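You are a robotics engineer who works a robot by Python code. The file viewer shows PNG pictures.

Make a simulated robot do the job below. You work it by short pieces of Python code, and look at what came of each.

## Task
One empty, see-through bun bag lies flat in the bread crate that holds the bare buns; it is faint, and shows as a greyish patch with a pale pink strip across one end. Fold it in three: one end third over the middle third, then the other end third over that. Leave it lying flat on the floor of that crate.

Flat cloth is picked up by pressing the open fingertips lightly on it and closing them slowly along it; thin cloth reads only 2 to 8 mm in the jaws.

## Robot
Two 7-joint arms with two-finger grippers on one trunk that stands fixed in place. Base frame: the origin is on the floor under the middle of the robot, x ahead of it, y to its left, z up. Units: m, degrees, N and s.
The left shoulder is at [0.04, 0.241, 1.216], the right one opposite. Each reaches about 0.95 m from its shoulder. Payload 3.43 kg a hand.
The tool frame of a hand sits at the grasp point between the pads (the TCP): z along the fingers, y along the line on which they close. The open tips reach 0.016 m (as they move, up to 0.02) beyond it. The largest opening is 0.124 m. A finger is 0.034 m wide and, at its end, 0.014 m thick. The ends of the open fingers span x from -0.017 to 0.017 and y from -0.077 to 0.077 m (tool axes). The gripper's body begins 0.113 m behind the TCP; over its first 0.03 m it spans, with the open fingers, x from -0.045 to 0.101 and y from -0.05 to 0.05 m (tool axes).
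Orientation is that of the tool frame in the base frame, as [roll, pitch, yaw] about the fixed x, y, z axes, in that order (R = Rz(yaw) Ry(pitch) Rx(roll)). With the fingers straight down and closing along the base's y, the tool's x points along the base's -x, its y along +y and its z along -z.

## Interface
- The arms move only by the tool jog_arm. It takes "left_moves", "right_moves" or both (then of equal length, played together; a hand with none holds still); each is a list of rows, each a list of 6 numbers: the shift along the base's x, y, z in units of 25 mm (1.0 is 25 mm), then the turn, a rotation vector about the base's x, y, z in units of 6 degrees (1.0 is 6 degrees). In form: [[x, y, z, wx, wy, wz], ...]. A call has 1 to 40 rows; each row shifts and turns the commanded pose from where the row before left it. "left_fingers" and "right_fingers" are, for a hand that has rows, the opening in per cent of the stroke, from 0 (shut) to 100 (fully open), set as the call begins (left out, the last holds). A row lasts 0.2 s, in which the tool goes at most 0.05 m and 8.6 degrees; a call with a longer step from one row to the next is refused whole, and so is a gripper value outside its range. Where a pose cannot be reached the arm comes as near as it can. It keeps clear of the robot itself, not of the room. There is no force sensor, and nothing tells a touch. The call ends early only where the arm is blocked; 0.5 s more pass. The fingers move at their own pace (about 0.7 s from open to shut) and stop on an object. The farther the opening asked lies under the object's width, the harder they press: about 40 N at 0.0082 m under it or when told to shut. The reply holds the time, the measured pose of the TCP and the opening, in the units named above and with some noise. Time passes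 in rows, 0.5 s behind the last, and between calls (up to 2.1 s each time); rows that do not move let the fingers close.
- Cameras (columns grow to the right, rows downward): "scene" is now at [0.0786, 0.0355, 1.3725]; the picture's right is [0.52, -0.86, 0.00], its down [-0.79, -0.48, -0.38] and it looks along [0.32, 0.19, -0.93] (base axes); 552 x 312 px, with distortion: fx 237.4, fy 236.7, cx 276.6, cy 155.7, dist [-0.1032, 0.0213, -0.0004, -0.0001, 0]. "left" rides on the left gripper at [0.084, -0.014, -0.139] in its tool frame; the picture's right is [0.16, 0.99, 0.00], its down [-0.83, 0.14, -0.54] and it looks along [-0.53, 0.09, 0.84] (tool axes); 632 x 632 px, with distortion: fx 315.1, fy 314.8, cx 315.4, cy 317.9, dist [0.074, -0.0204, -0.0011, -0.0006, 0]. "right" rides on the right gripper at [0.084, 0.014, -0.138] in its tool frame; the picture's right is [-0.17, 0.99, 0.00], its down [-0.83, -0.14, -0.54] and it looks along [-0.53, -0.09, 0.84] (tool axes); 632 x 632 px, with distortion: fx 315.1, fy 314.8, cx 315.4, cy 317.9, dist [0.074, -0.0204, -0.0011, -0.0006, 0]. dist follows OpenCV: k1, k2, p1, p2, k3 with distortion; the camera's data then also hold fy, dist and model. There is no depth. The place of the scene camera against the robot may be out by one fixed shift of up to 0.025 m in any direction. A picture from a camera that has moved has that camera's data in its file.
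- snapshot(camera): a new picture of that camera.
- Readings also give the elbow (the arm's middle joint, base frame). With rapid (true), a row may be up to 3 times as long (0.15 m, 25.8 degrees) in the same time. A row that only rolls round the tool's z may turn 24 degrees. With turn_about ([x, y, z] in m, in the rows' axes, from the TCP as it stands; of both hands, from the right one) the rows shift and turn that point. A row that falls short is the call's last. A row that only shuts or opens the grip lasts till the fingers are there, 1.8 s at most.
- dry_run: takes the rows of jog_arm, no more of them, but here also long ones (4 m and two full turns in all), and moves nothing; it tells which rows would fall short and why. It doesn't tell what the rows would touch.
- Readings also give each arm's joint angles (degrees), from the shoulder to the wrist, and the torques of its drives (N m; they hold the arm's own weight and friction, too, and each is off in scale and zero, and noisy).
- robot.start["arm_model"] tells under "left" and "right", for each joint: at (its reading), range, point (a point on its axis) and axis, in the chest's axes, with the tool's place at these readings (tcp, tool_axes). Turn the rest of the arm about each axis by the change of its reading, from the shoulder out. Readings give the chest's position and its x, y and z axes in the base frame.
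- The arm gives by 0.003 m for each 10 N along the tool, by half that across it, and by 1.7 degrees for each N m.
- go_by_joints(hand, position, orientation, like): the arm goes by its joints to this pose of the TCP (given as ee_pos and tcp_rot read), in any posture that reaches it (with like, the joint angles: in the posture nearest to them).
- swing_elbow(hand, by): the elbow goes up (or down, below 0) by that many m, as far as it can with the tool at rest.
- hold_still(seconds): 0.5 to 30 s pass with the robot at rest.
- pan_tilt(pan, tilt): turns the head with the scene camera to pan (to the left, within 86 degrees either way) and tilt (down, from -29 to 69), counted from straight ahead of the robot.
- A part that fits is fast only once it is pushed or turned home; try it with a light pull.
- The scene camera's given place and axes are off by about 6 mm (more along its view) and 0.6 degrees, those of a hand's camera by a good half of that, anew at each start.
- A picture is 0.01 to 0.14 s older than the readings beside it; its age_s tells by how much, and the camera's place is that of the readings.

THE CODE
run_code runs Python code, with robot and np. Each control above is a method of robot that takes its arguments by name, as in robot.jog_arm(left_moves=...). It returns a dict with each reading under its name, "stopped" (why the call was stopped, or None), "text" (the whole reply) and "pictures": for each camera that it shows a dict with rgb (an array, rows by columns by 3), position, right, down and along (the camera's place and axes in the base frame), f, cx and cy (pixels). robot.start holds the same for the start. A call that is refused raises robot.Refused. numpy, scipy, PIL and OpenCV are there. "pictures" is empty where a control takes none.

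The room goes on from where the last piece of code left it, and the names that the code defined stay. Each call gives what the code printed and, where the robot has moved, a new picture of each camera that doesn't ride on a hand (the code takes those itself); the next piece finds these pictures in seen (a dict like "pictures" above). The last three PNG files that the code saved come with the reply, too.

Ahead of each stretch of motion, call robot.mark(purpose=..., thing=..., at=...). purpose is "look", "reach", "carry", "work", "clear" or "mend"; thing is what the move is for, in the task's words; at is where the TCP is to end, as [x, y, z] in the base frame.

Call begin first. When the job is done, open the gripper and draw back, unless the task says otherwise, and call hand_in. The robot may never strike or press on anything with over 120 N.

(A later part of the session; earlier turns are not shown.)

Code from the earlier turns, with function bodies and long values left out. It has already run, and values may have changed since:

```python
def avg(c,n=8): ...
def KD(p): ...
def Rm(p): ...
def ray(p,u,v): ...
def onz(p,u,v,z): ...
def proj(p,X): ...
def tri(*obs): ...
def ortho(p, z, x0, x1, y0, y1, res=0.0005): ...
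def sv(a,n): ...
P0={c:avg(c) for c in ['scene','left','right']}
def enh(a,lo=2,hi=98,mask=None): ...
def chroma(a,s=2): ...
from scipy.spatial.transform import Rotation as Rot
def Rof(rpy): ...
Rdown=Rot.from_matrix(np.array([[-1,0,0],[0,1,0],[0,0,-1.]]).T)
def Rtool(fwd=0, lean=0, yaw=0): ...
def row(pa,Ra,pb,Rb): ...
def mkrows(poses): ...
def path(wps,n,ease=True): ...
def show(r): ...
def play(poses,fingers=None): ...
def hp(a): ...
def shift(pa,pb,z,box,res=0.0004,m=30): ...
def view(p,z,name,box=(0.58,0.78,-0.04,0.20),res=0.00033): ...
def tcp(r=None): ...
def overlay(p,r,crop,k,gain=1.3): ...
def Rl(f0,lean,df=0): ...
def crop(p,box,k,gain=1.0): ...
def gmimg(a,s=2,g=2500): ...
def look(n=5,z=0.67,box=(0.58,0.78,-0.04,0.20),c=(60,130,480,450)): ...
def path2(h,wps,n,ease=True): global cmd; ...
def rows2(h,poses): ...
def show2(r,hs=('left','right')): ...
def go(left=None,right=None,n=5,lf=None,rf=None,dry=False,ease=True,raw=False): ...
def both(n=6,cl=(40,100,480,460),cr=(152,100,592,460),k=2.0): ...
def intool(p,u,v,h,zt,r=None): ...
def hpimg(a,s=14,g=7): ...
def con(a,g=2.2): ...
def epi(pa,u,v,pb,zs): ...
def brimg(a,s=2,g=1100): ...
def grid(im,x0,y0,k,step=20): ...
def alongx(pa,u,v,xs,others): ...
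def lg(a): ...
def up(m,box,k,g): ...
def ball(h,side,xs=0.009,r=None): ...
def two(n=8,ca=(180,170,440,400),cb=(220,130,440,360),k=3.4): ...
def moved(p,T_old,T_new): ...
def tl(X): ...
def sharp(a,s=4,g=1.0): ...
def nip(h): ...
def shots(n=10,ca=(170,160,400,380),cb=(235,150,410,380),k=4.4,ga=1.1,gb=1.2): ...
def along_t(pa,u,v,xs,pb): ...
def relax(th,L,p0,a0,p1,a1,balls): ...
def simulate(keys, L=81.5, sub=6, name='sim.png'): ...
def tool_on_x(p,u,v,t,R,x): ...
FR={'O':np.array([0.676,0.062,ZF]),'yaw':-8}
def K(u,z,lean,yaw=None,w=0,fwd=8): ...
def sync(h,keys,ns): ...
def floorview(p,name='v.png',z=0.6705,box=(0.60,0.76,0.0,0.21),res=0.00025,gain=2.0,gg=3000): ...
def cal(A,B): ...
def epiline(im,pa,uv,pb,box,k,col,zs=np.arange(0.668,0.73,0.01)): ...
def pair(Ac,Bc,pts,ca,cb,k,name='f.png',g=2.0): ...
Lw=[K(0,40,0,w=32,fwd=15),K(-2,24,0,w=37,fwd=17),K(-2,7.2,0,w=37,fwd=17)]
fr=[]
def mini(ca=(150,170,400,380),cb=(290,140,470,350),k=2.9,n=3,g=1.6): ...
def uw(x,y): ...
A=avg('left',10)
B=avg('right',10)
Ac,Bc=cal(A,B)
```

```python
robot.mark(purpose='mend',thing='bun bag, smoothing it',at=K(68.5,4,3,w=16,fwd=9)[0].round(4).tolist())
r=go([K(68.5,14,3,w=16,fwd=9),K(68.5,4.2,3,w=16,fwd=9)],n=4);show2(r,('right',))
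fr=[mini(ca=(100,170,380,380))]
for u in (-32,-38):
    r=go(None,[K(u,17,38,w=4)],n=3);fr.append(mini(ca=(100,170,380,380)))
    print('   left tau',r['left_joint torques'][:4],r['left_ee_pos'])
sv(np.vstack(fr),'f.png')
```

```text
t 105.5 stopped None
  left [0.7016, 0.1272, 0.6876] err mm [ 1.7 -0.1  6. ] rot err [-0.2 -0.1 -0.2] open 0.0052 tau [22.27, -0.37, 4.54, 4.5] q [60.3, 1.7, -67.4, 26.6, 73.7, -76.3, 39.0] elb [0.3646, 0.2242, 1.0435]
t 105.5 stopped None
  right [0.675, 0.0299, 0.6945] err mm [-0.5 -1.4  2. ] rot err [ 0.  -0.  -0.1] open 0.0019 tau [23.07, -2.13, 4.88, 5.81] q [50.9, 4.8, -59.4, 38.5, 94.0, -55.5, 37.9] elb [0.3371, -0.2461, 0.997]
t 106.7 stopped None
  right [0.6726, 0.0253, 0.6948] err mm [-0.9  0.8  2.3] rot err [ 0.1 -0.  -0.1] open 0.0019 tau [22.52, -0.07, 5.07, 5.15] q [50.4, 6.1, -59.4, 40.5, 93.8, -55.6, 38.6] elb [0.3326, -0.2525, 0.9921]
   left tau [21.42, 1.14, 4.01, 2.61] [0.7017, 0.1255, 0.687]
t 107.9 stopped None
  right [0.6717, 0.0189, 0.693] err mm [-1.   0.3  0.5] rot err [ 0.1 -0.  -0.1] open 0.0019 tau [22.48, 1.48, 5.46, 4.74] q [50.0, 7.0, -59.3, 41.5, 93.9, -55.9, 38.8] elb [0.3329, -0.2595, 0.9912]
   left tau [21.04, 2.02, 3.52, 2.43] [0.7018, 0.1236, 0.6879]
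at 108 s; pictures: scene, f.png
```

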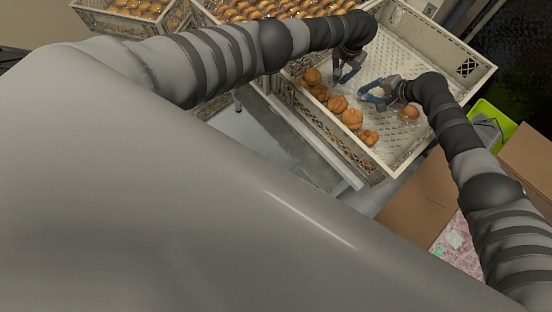

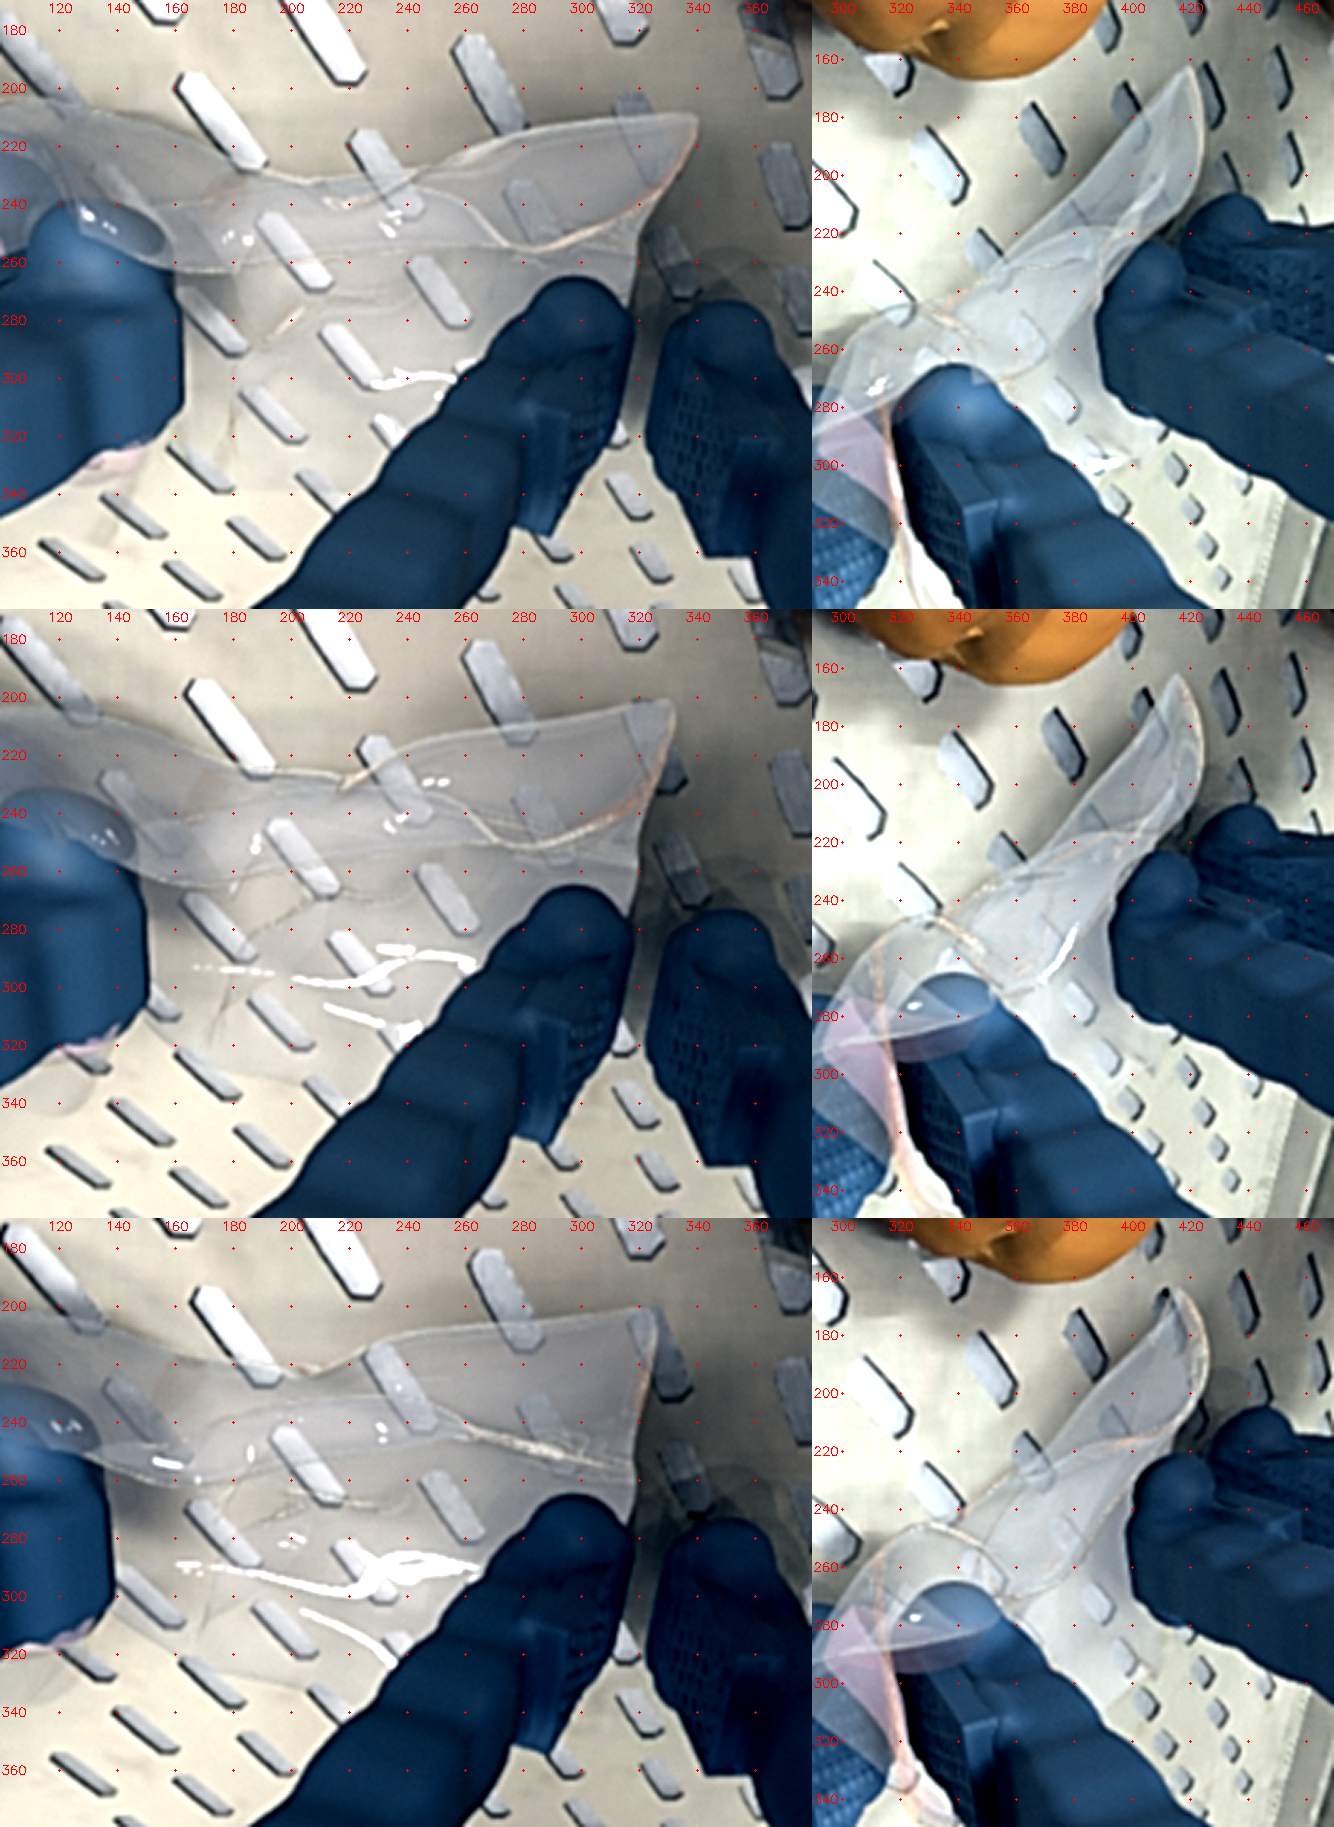

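```python
r=go(None,[K(-44,17,38,w=4)],n=3);fr=[mini(ca=(80,170,360,380))]
print('   left tau',r['left_joint torques'][:4],r['left_ee_pos'])
r=go(None,[K(-35,17,38,w=4)],n=3);fr.append(mini(ca=(80,170,360,380)))
print('   left tau',r['left_joint torques'][:4],r['left_ee_pos'])
sv(np.vstack(fr),'f.png')
```

```text
t 111.0 stopped None
  right [0.6725, 0.0145, 0.6944] err mm [0.7 1.9 1.9] rot err [ 0.2 -0.1 -0.2] open 0.0019 tau [22.2, 2.32, 5.11, 4.55] q [49.8, 7.7, -59.1, 42.1, 94.0, -56.1, 38.7] elb [0.328, -0.2629, 0.9922]
   left tau [21.18, 3.29, 3.41, 1.86] [0.7019, 0.1239, 0.6865]
t 112.2 stopped None
  right [0.6729, 0.0209, 0.6922] err mm [-0.2 -0.6 -0.3] rot err [-0.   0.1 -0.3] open 0.0019 tau [23.67, -2.38, 4.78, 5.52] q [50.2, 6.6, -59.2, 41.1, 93.7, -56.0, 38.8] elb [0.3319, -0.2573, 0.9942]
   left tau [20.75, 1.22, 3.52, 3.1] [0.702, 0.1257, 0.6869]
at 112 s; pictures: scene, f.png
```

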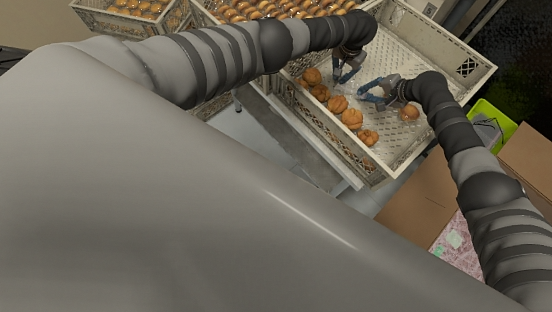

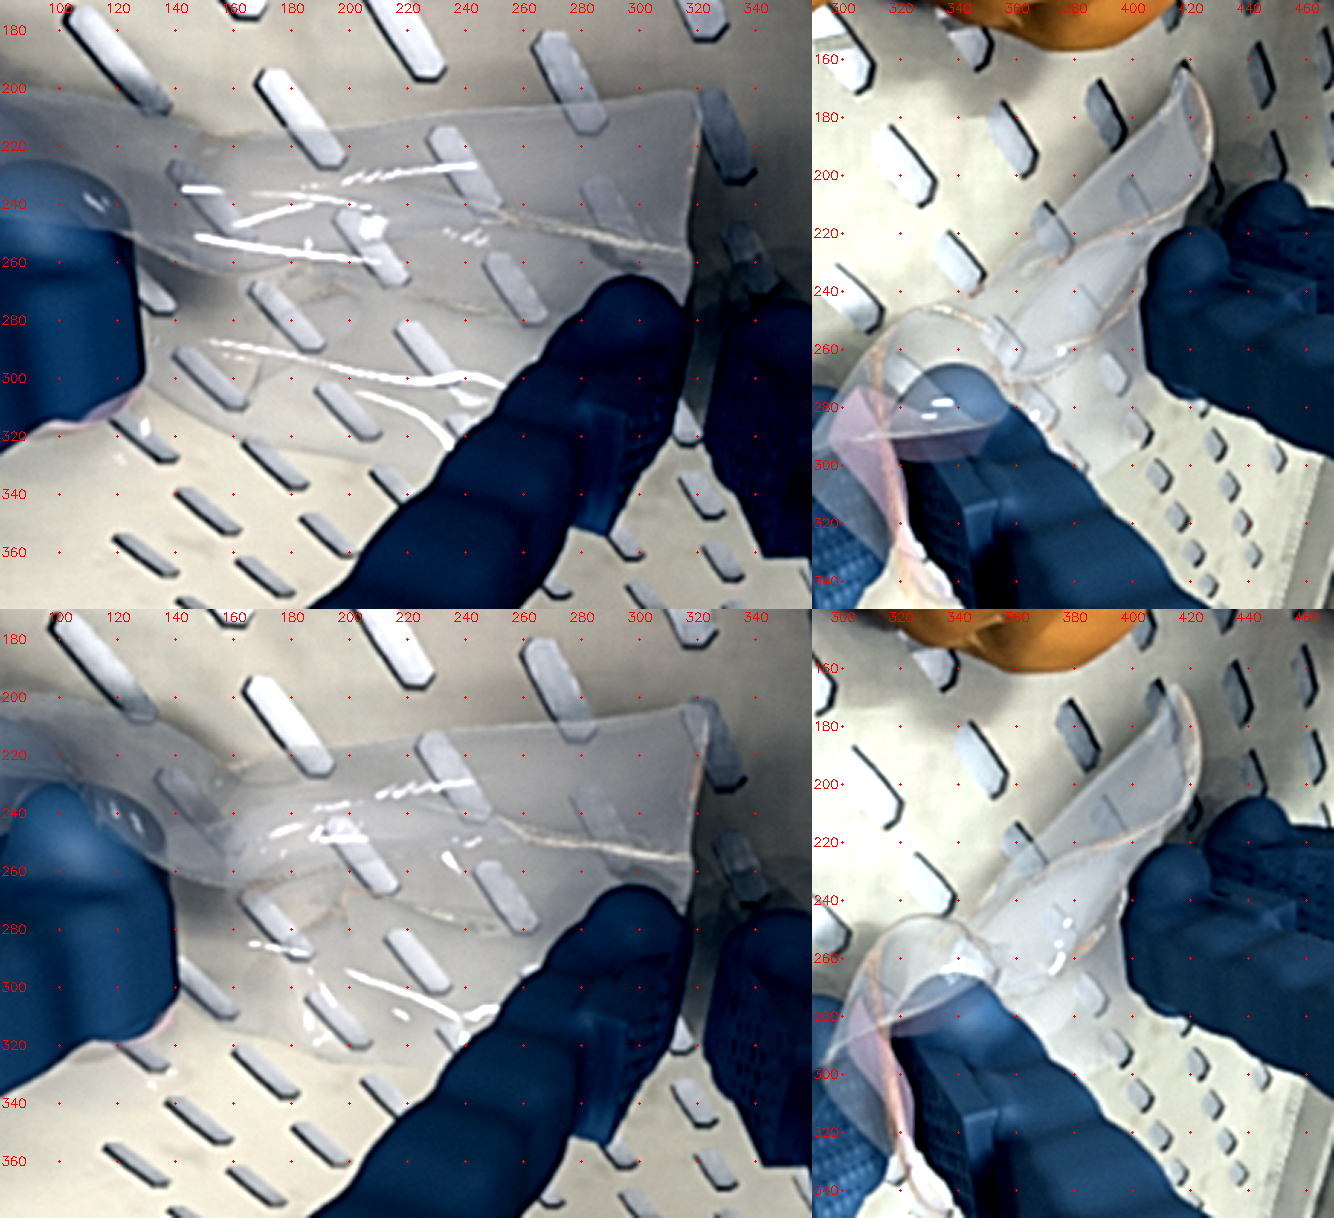

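```python
def KX(u,z,lean,w=0,tilt=0,yaw=None,turn=-90):
    # hand turned so that the fingers close along the bag's width
    yaw=FR['yaw'] if yaw is None else yaw
    Rz=Rot.from_euler('z',yaw,degrees=True)
    R_=Rz*Rot.from_euler('y',-tilt,degrees=True)*Rot.from_euler('x',lean,degrees=True)*Rot.from_euler('z',turn,degrees=True)*Rdown
    n_=FR['O']+Rz.apply(np.array([w,u,z])/1000)
    return (n_-R_.apply([0,0,0.009]),R_)
for lean in (-10,-15,-20):
  for w in (-8,0,8):
    k_=KX(30,10,lean,w=w,yaw=-8);print(lean,w,k_[0].round(3),end=' ')
    a=K(66,50,0,w=10,fwd=9);m=KX(45,60,lean,w=w,tilt=4)
    print(robot.dry_run(left_moves=rows2('left',[a,m,k_]))['text'][:110])
```

```text
-10 -8 [0.672 0.094 0.687] left hand would fall short: row 3 (row 3: the arm is stretched; short by 0.007 m and 1.0 degrees; no clear pos
-10 0 [0.68  0.093 0.687] left hand would fall short: row 3 (row 3: the arm is stretched; short by 0.017 m and 1.0 degrees; no clear pos
-10 8 [0.688 0.092 0.687] left hand would fall short: row 3 (row 3: the arm is stretched; short by 0.027 m and 2.0 degrees; no clear pos
-15 -8 [0.673 0.095 0.687] left hand would fall short: row 3 (row 3: the arm is stretched; short by 0.008 m and 1.0 degrees; no clear pos
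-15 0 [0.68  0.094 0.687] left hand would fall short: row 3 (row 3: the arm is stretched; short by 0.02 m and 2.0 degrees; no clear post
-15 8 [0.688 0.093 0.687] left hand would fall short: row 3 (row 3: the arm is stretched; short by 0.033 m and 3.0 degrees; no clear pos
-20 -8 [0.673 0.096 0.687] left hand would fall short: row 3 (row 3: the arm is stretched; short by 0.013 m and 1.0 degrees; no clear pos
-20 0 [0.681 0.095 0.687] left hand would fall short: row 3 (row 3: the arm is stretched; short by 0.026 m and 2.0 degrees; no clear pos
-20 8 [0.689 0.094 0.687] left hand would fall short: row 3 (row 3: the arm is stretched; short by 0.038 m and 3.0 degrees; no clear pos
at 115 s; pictures: scene
```

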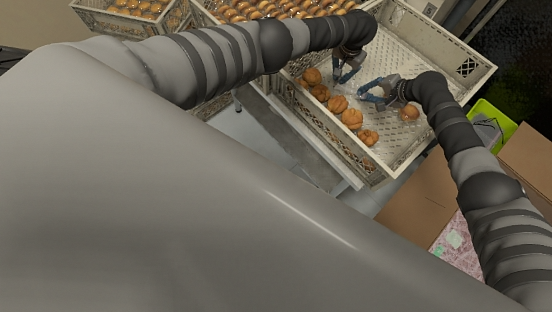

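```python
robot.mark(purpose='mend',thing='near side of the bun bag',at=K(42,62,0,w=0,fwd=8)[0].round(4).tolist())
r=go([K(67,26,2,w=14,fwd=9),K(42,62,0,w=0,fwd=8)],n=5,lf=45)
A=avg('left',24);B=avg('right',24);Ac,Bc=cal(A,B)
pair(Ac,Bc,[],(120,160,370,350),(280,140,460,350),4.4,g=2.4)
floorview(Ac,box=(0.62,0.76,-0.02,0.15),res=0.0002,gg=3500)
```

```text
t 116.3 stopped None
  left [0.6793, 0.1032, 0.7411] err mm [-1.3 -0.6  1.7] rot err [0.1 0.1 0. ] open 0.0558 tau [27.64, -0.12, 7.58, 5.33] q [60.0, 9.8, -67.0, 48.8, 79.7, -90.0, 54.3] elb [0.3648, 0.2733, 1.043]
at 118 s; pictures: scene, f.png, v.png
```

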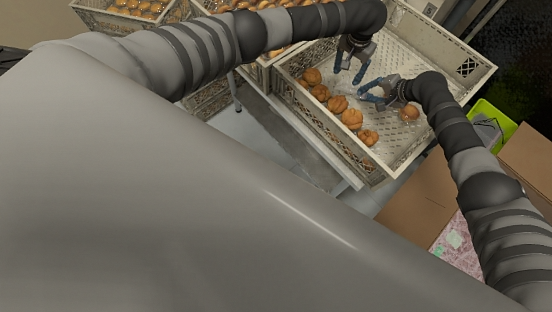

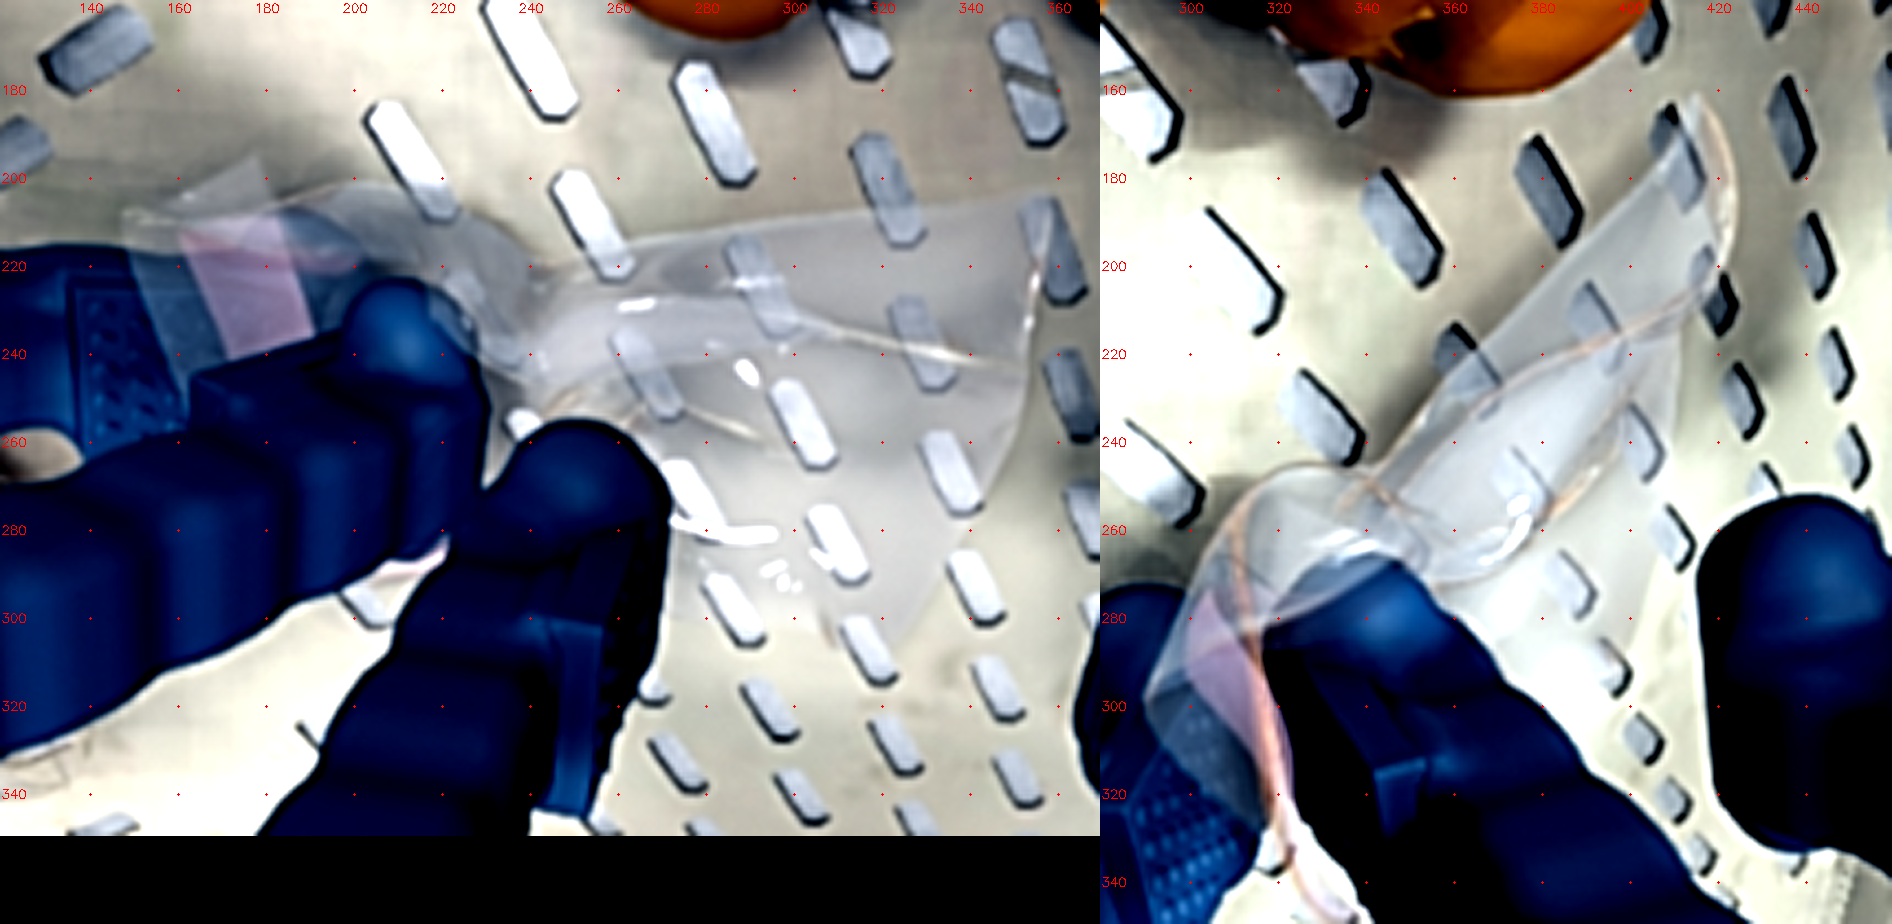

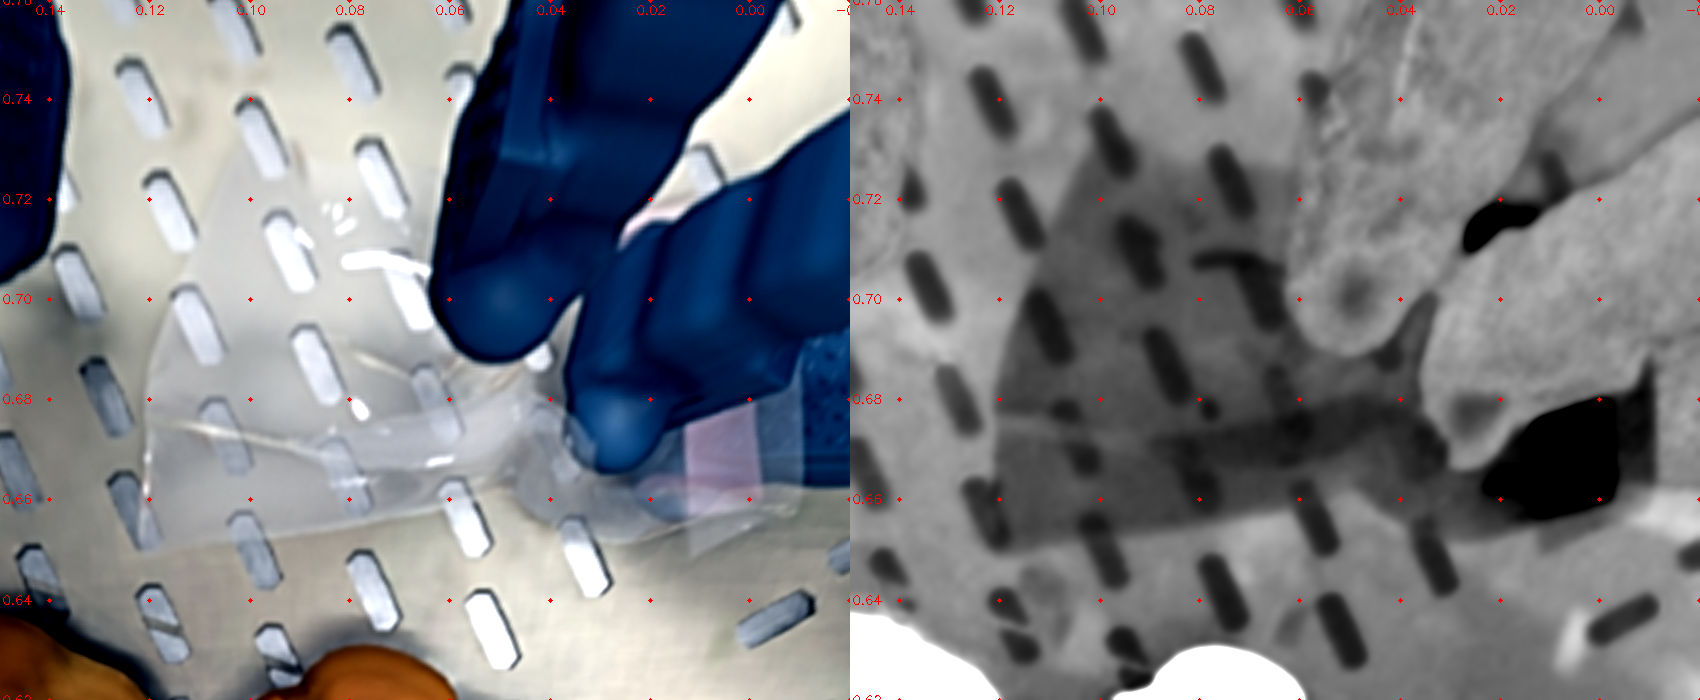

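```python
print(uw(0.667,0.08),uw(0.650,0.082))
Lw=[K(18,42,0,w=-6,fwd=4),K(17,30,0,w=-10,fwd=3),K(17,22,0,w=-20,fwd=2),K(17,13,0,w=-26,fwd=2),K(17,5.5,0,w=-27,fwd=2)]
Lp=sync('left',Lw,[4,2,2,2,2]);go(Lp,raw=True,dry=True)
robot.mark(purpose='mend',thing='near side of the bun bag',at=Lw[-1][0].round(4).tolist())
r=go(Lp,raw=True,lf=14)
A=avg('left',10);B=avg('right',10);Ac,Bc=cal(A,B)
pair(Ac,Bc,[],(150,200,420,420),(280,140,460,350),4.2,g=2.2)
```

```text
(np.float64(16.6), np.float64(-11.4)) (np.float64(16.2), np.float64(-28.5))
every row is in reach
t 122.5 stopped None
  left [0.6532, 0.0818, 0.687] err mm [ 1.9 -0.8  4. ] rot err [-0.1 -0.1 -0.1] open 0.0174 tau [22.72, -0.39, 4.78, 4.01] q [58.2, 2.0, -66.7, 35.0, 79.5, -87.6, 48.5] elb [0.358, 0.2238, 1.0342]
at 123 s; pictures: scene, f.png
```

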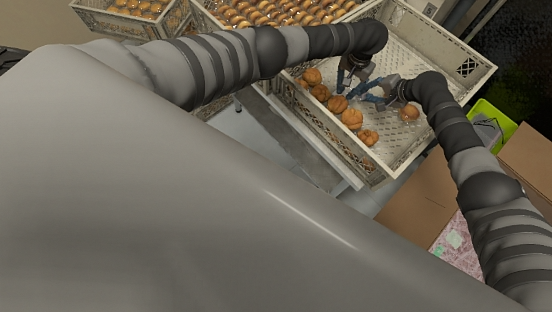

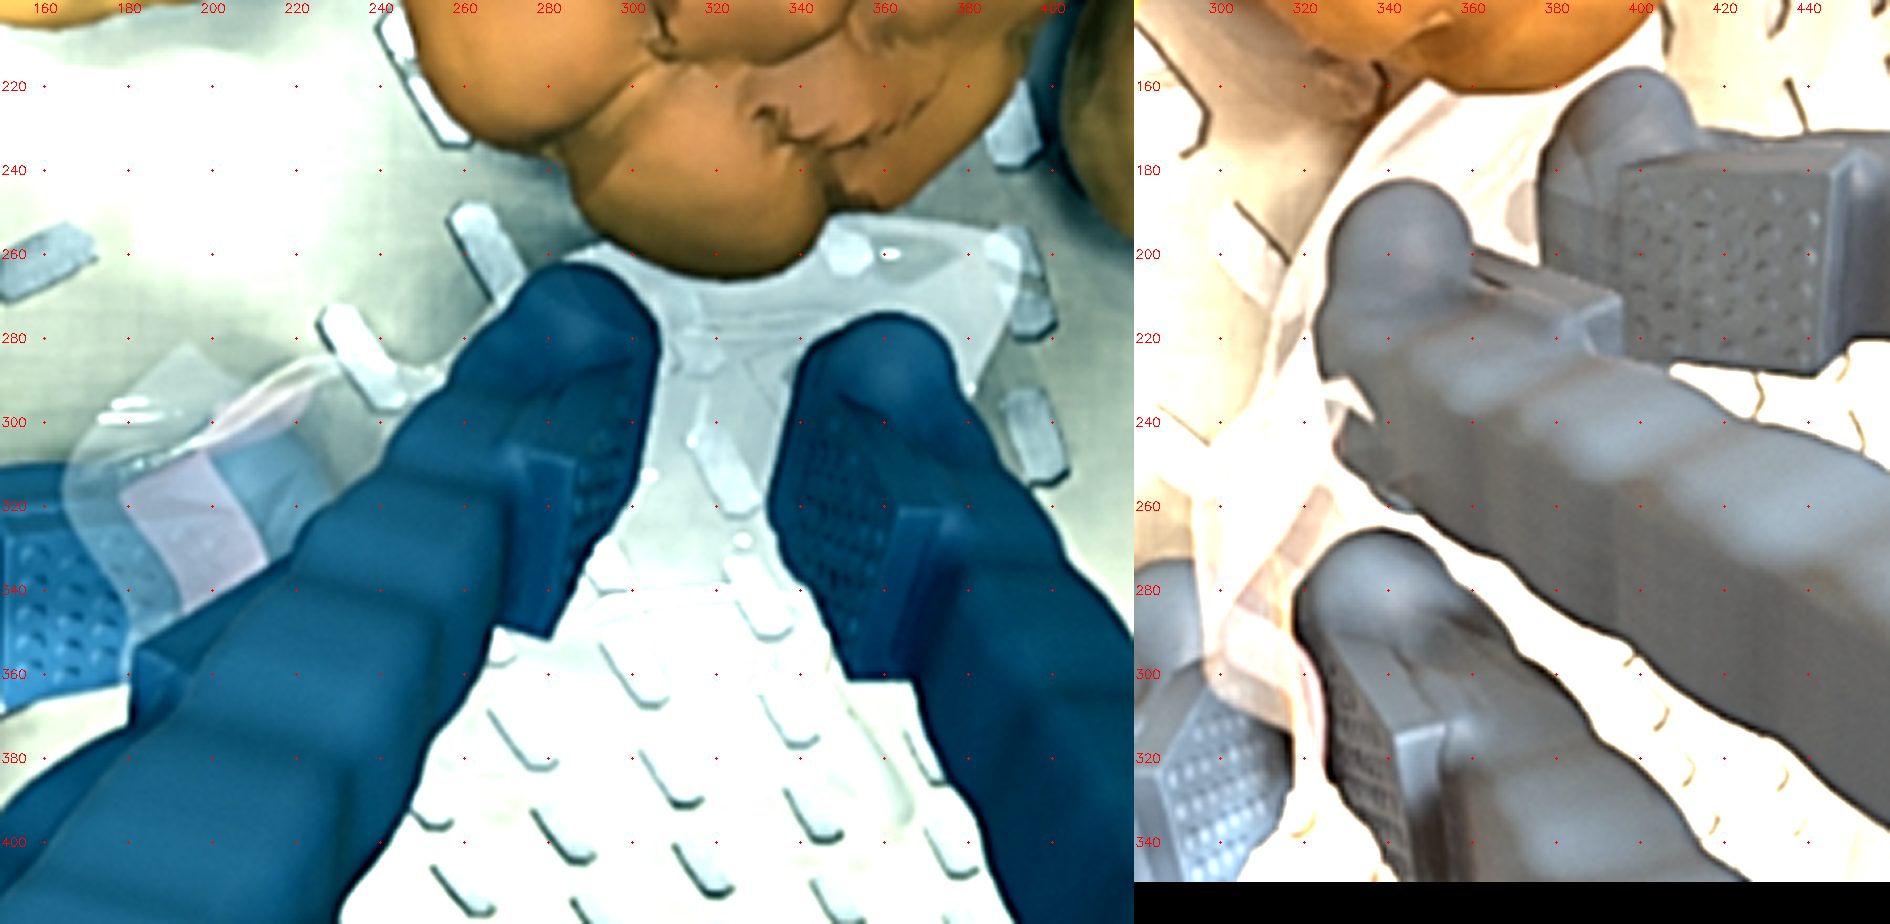

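```python
robot.mark(purpose='clear',thing='bun bag',at=K(30,70,0,w=-2,fwd=7)[0].round(4).tolist())
r=go([K(18,26,0,w=-24,fwd=3),K(30,70,0,w=-2,fwd=7)],n=5,lf=62)
A=avg('left',20);B=avg('right',20);Ac,Bc=cal(A,B)
pair(Ac,Bc,[],(130,160,380,350),(270,130,450,340),4.4,g=2.2)
floorview(Ac,box=(0.61,0.75,-0.02,0.15),res=0.0002,gg=3500)
```

```text
t 124.5 stopped None
  left [0.6772, 0.0918, 0.7492] err mm [ 0.1 -0.3  1.8] rot err [0.1 0.2 0.1] open 0.0767 tau [27.76, 0.54, 7.62, 6.12] q [60.2, 8.1, -65.0, 47.9, 79.9, -93.1, 55.5] elb [0.3662, 0.2664, 1.0469]
at 126 s; pictures: scene, f.png, v.png
```

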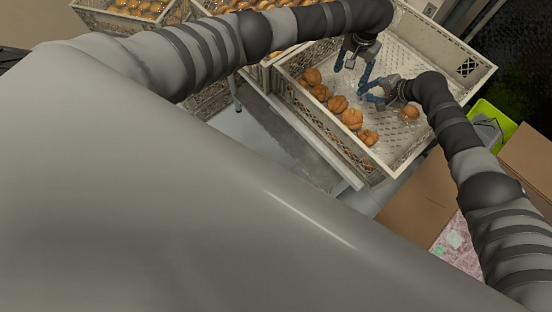

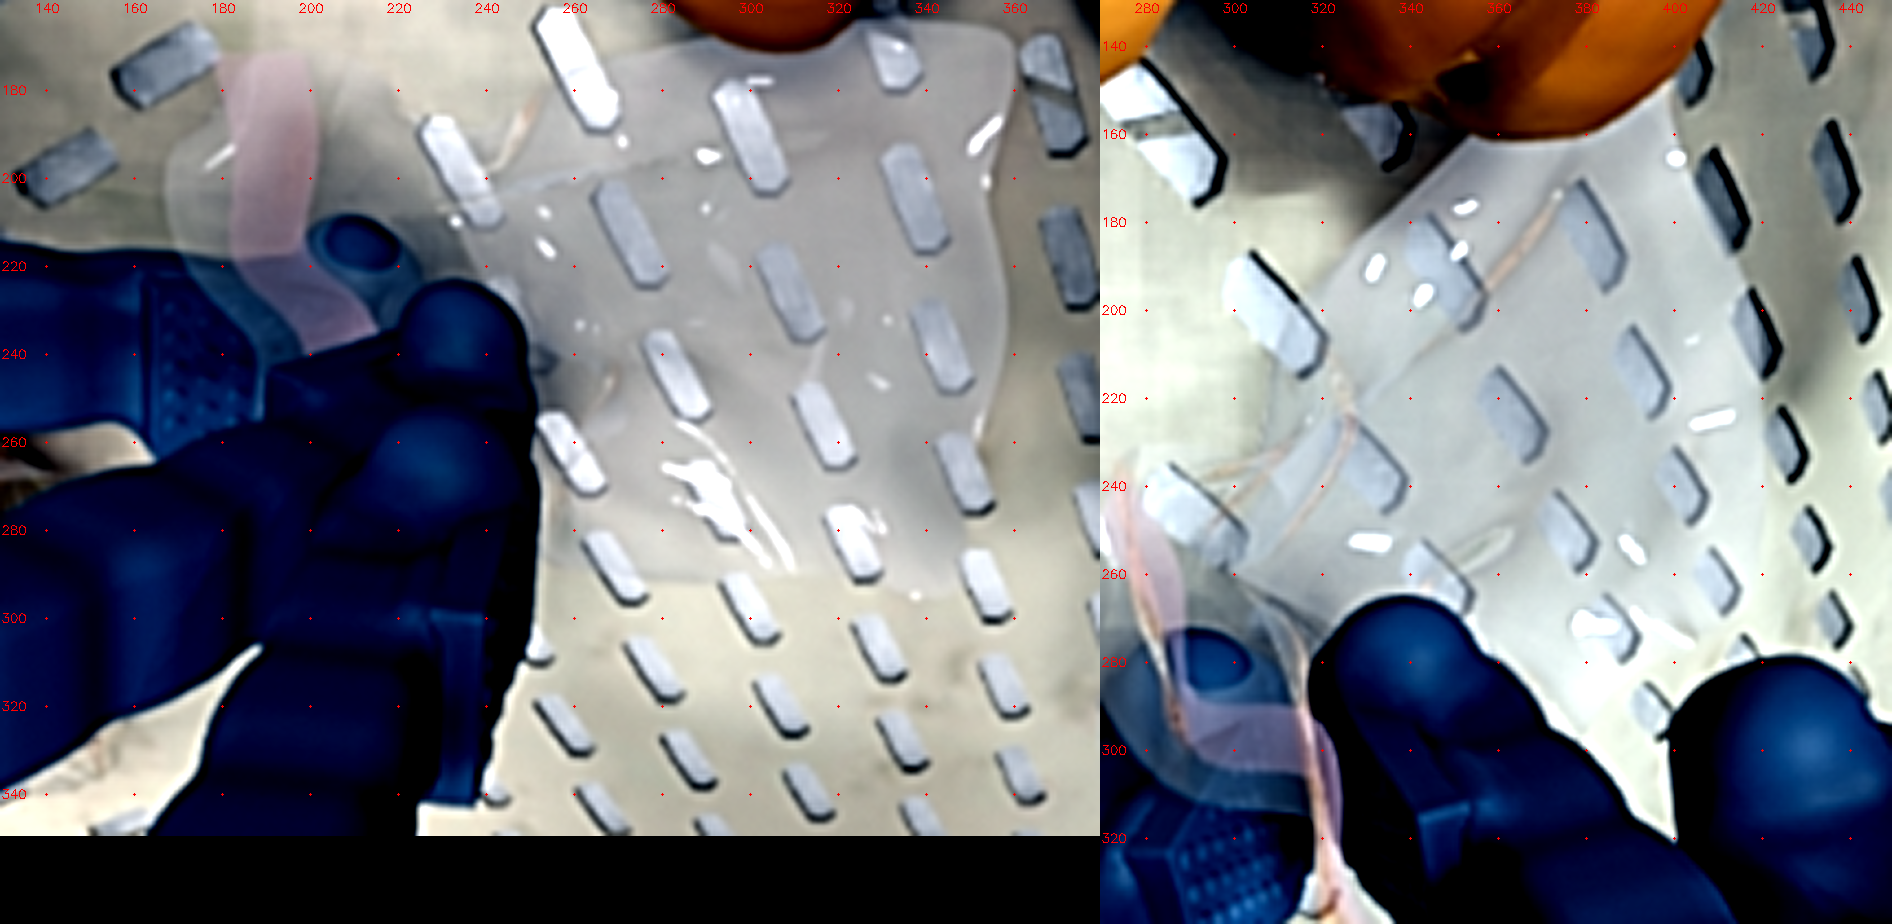

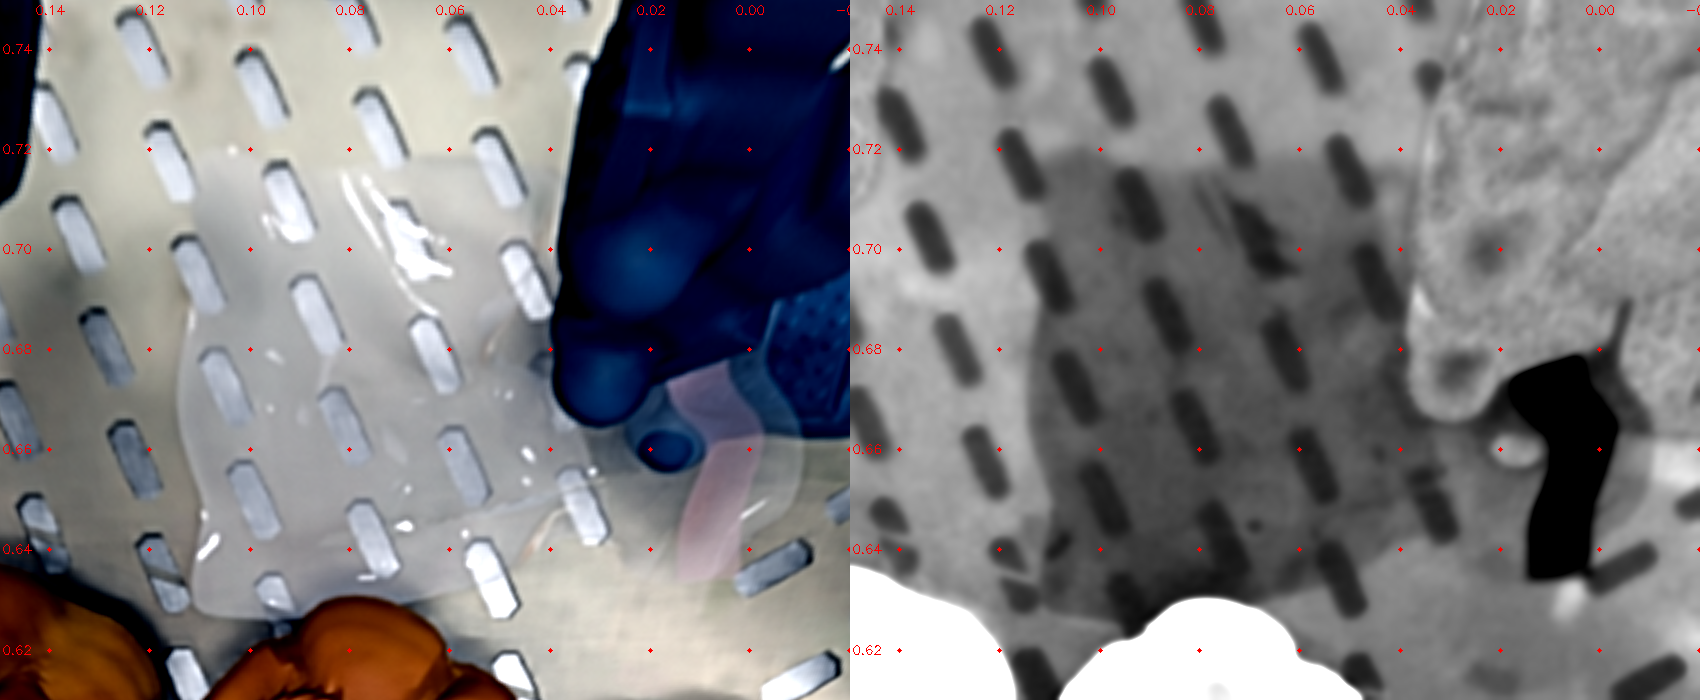

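```python
Lw=[([0.675,0.112,0.83],Rtool(8,-28,-3)),([0.670,0.125,0.895],Rtool(8,-62,0))]
Rw=[([0.673,0.0,0.80],Rtool(8,56,-8)),([0.672,-0.02,0.908],Rtool(8,88,-8))]
Lp,Rp=sync('left',Lw,[6,6]),sync('right',Rw,[6,6])
go(Lp,Rp,raw=True,dry=True)
robot.mark(purpose='reach',thing='plain end of the bun bag',at=[0.670,0.125,0.895])
r=go(Lp,Rp,raw=True,lf=50)
A=avg('left',14);B=avg('right',14);Ac,Bc=cal(A,B);A5=Ac
ca=(160,120,420,380);cb=(200,130,420,390);k=3.4
a=crop(A,ca,k);b=crop(B,cb,k)
sv(np.vstack([np.hstack([grid(con(sharp(a),1.6),*ca[:2],k),grid(con(sharp(b),1.6),*cb[:2],k)]),np.hstack([grid(gmimg(a,3,3500),*ca[:2],k),grid(gmimg(b,3,2200),*cb[:2],k)])]),'f.png')
S=avg('scene',20);d=lg(S['rgb'])-lg(P0['scene']['rgb']);gmd=d[...,1]-(d[...,0]+d[...,2])/2; brd=d[...,2]-d[...,0]
sv(np.hstack([up(gmd,(345,20,425,85),10,4000),up(brd,(345,20,425,85),10,1300)]),'o.png')
```

```text
every row is in reach
t 130.7 stopped None
  left [0.6687, 0.1245, 0.8951] err mm [-1.3 -0.5  0.1] rot err [ 0.1 -0.1 -0.1] open 0.0615 tau [24.52, 4.9, 7.94, 7.29] q [47.5, 26.4, -34.1, 59.7, 126.6, -87.4, 35.3] elb [0.3041, 0.388, 1.0088]
  right [0.6705, -0.022, 0.9086] err mm [-1.5 -2.   0.6] rot err [ 0.1  0.3 -0.2] open 0.0019 tau [21.1, 1.48, 5.33, 7.41] q [37.6, 16.8, -30.1, 60.1, 137.2, -68.0, 18.5] elb [0.276, -0.3336, 0.9504]
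at 133 s; pictures: scene, f.png, o.png
```

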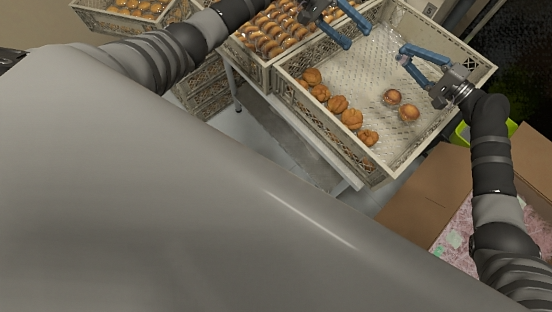

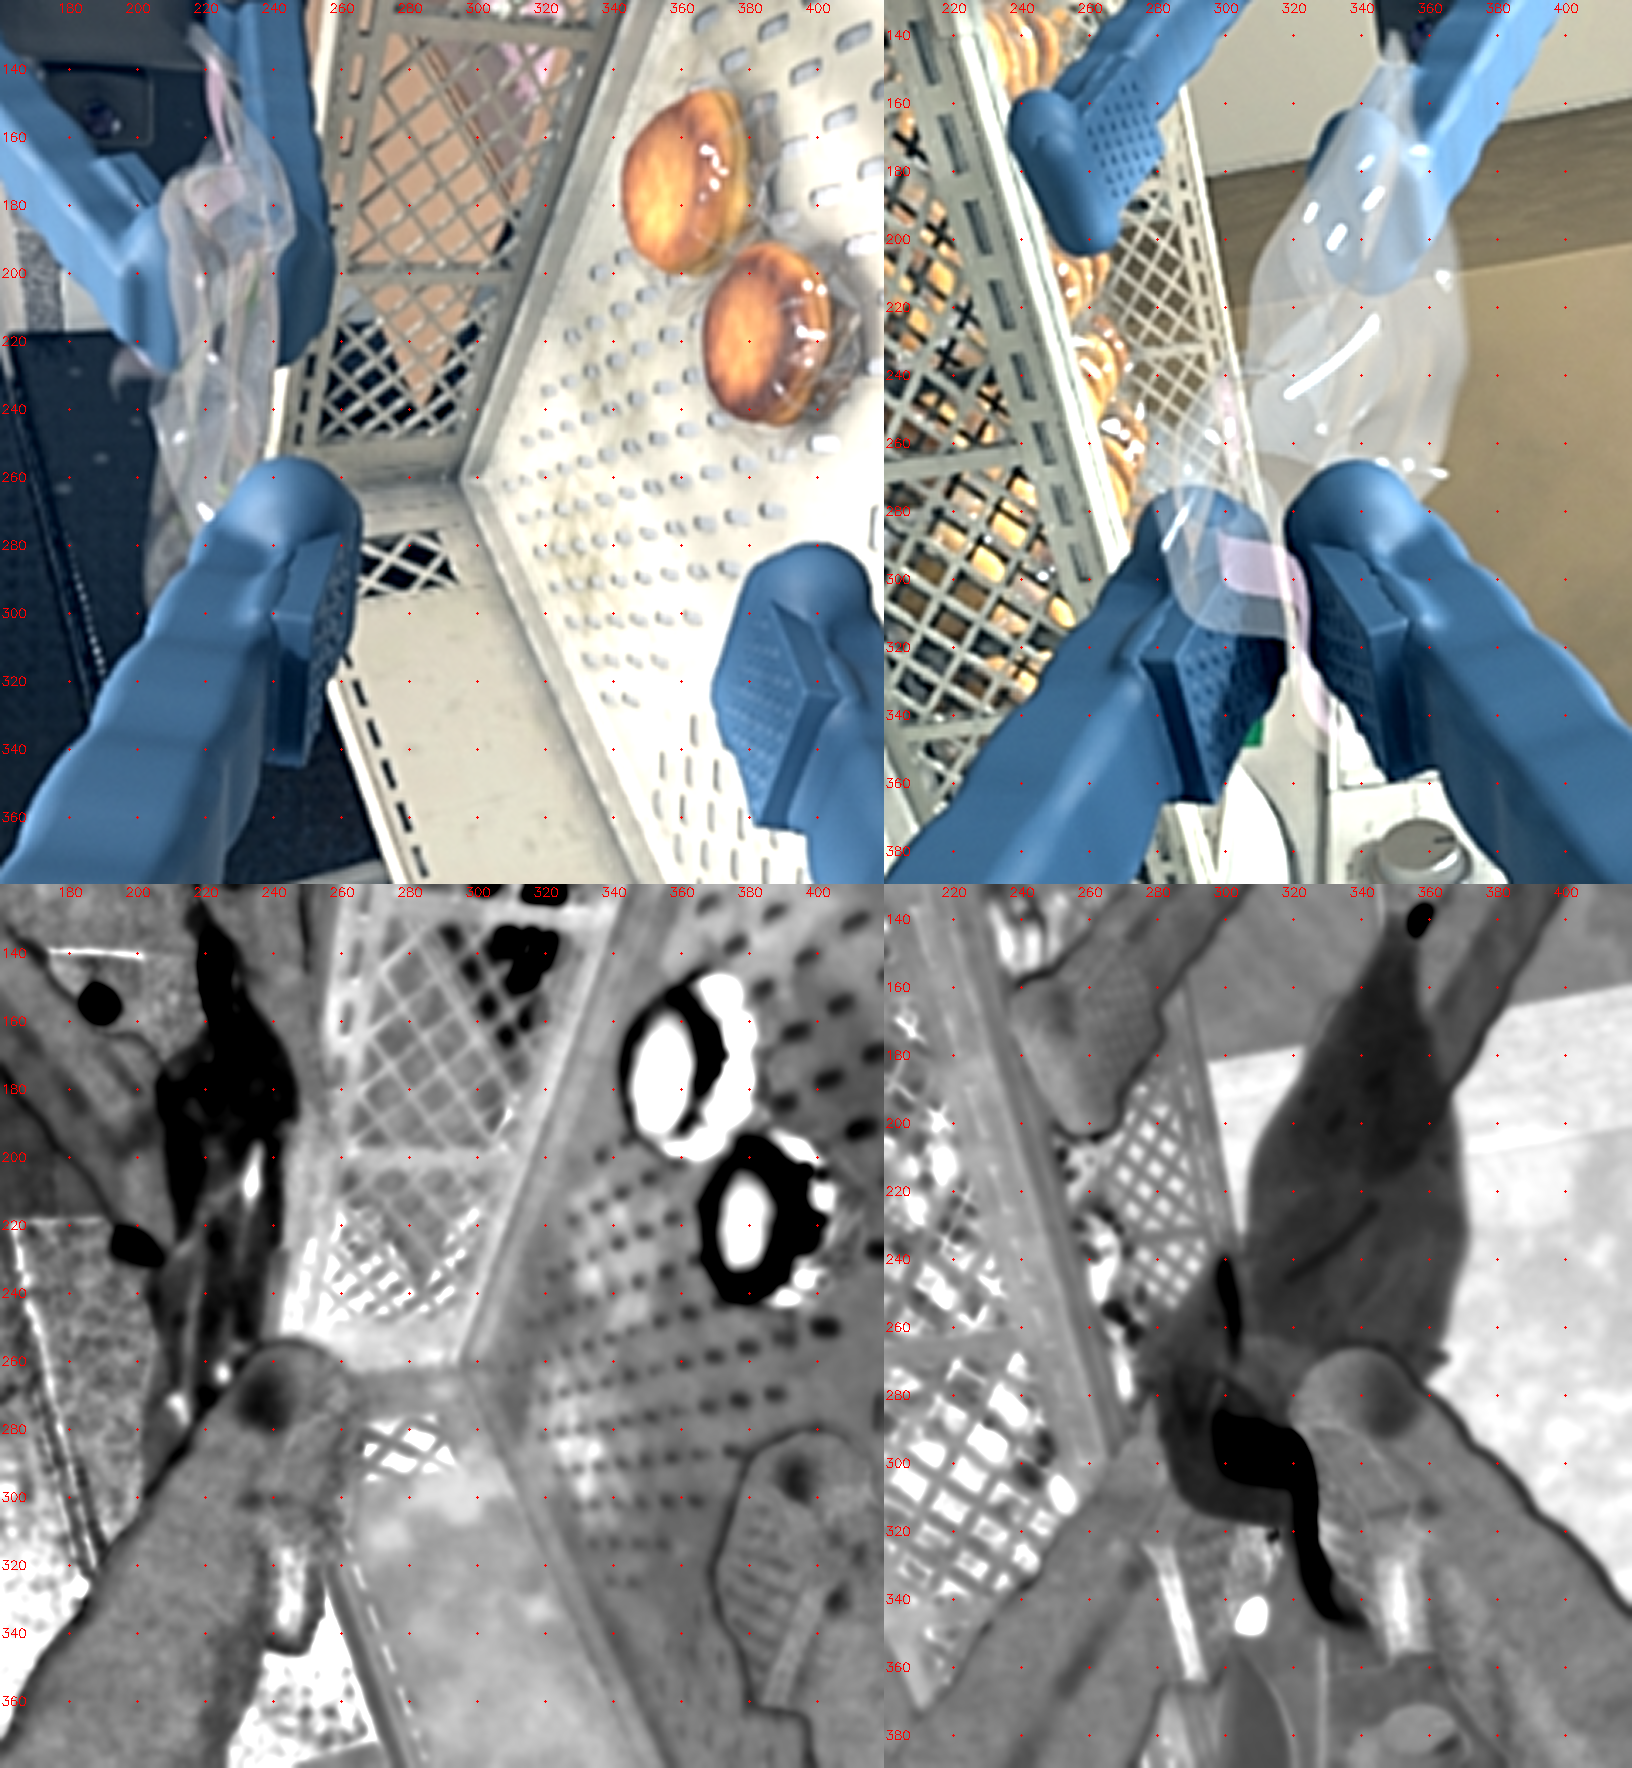

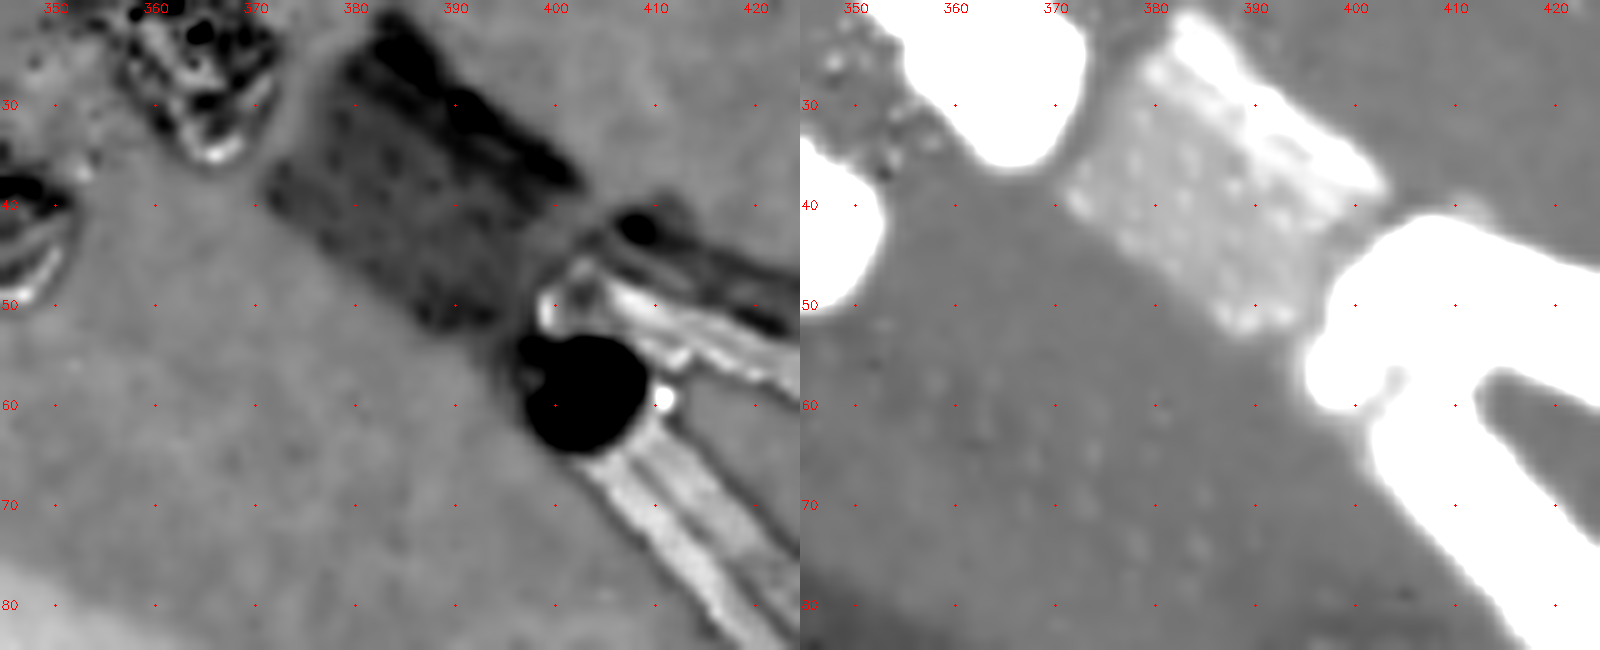

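```python
import inspect
A=avg('left',10);B=avg('right',10);S=avg('scene',10)
Ac,Bc=cal(A,B)
sv(np.hstack([A['rgb'],B['rgb']]).clip(0,255).astype(np.uint8),'b.png')
pair(Ac,Bc,[(218,168),(203,297)],(130,100,360,380),(280,90,470,370),3.6)
sv(grid(con(sharp(crop(S,(320,0,470,110),8),6),1.5),320,0,8),'s.png')
print(tri((Ac,218,168),(Bc,352,139)))
print(tri((Ac,203,297),(Bc,365,268)))
print(Ac['position'],Bc['position'])
```

```text
(array([0.62314405, 0.06135922, 0.93388036]), [array([-9.3,  1.5]), array([-7.8, -1. ])])
(array([0.70773276, 0.04930645, 0.9404293 ]), [array([ 0.7, -0.1]), array([ 0.6, -0. ])])
[0.5683 0.2269 0.9668] [ 0.552   -0.13085  0.9283 ]
at 135 s; pictures: b.png, f.png, s.png
```

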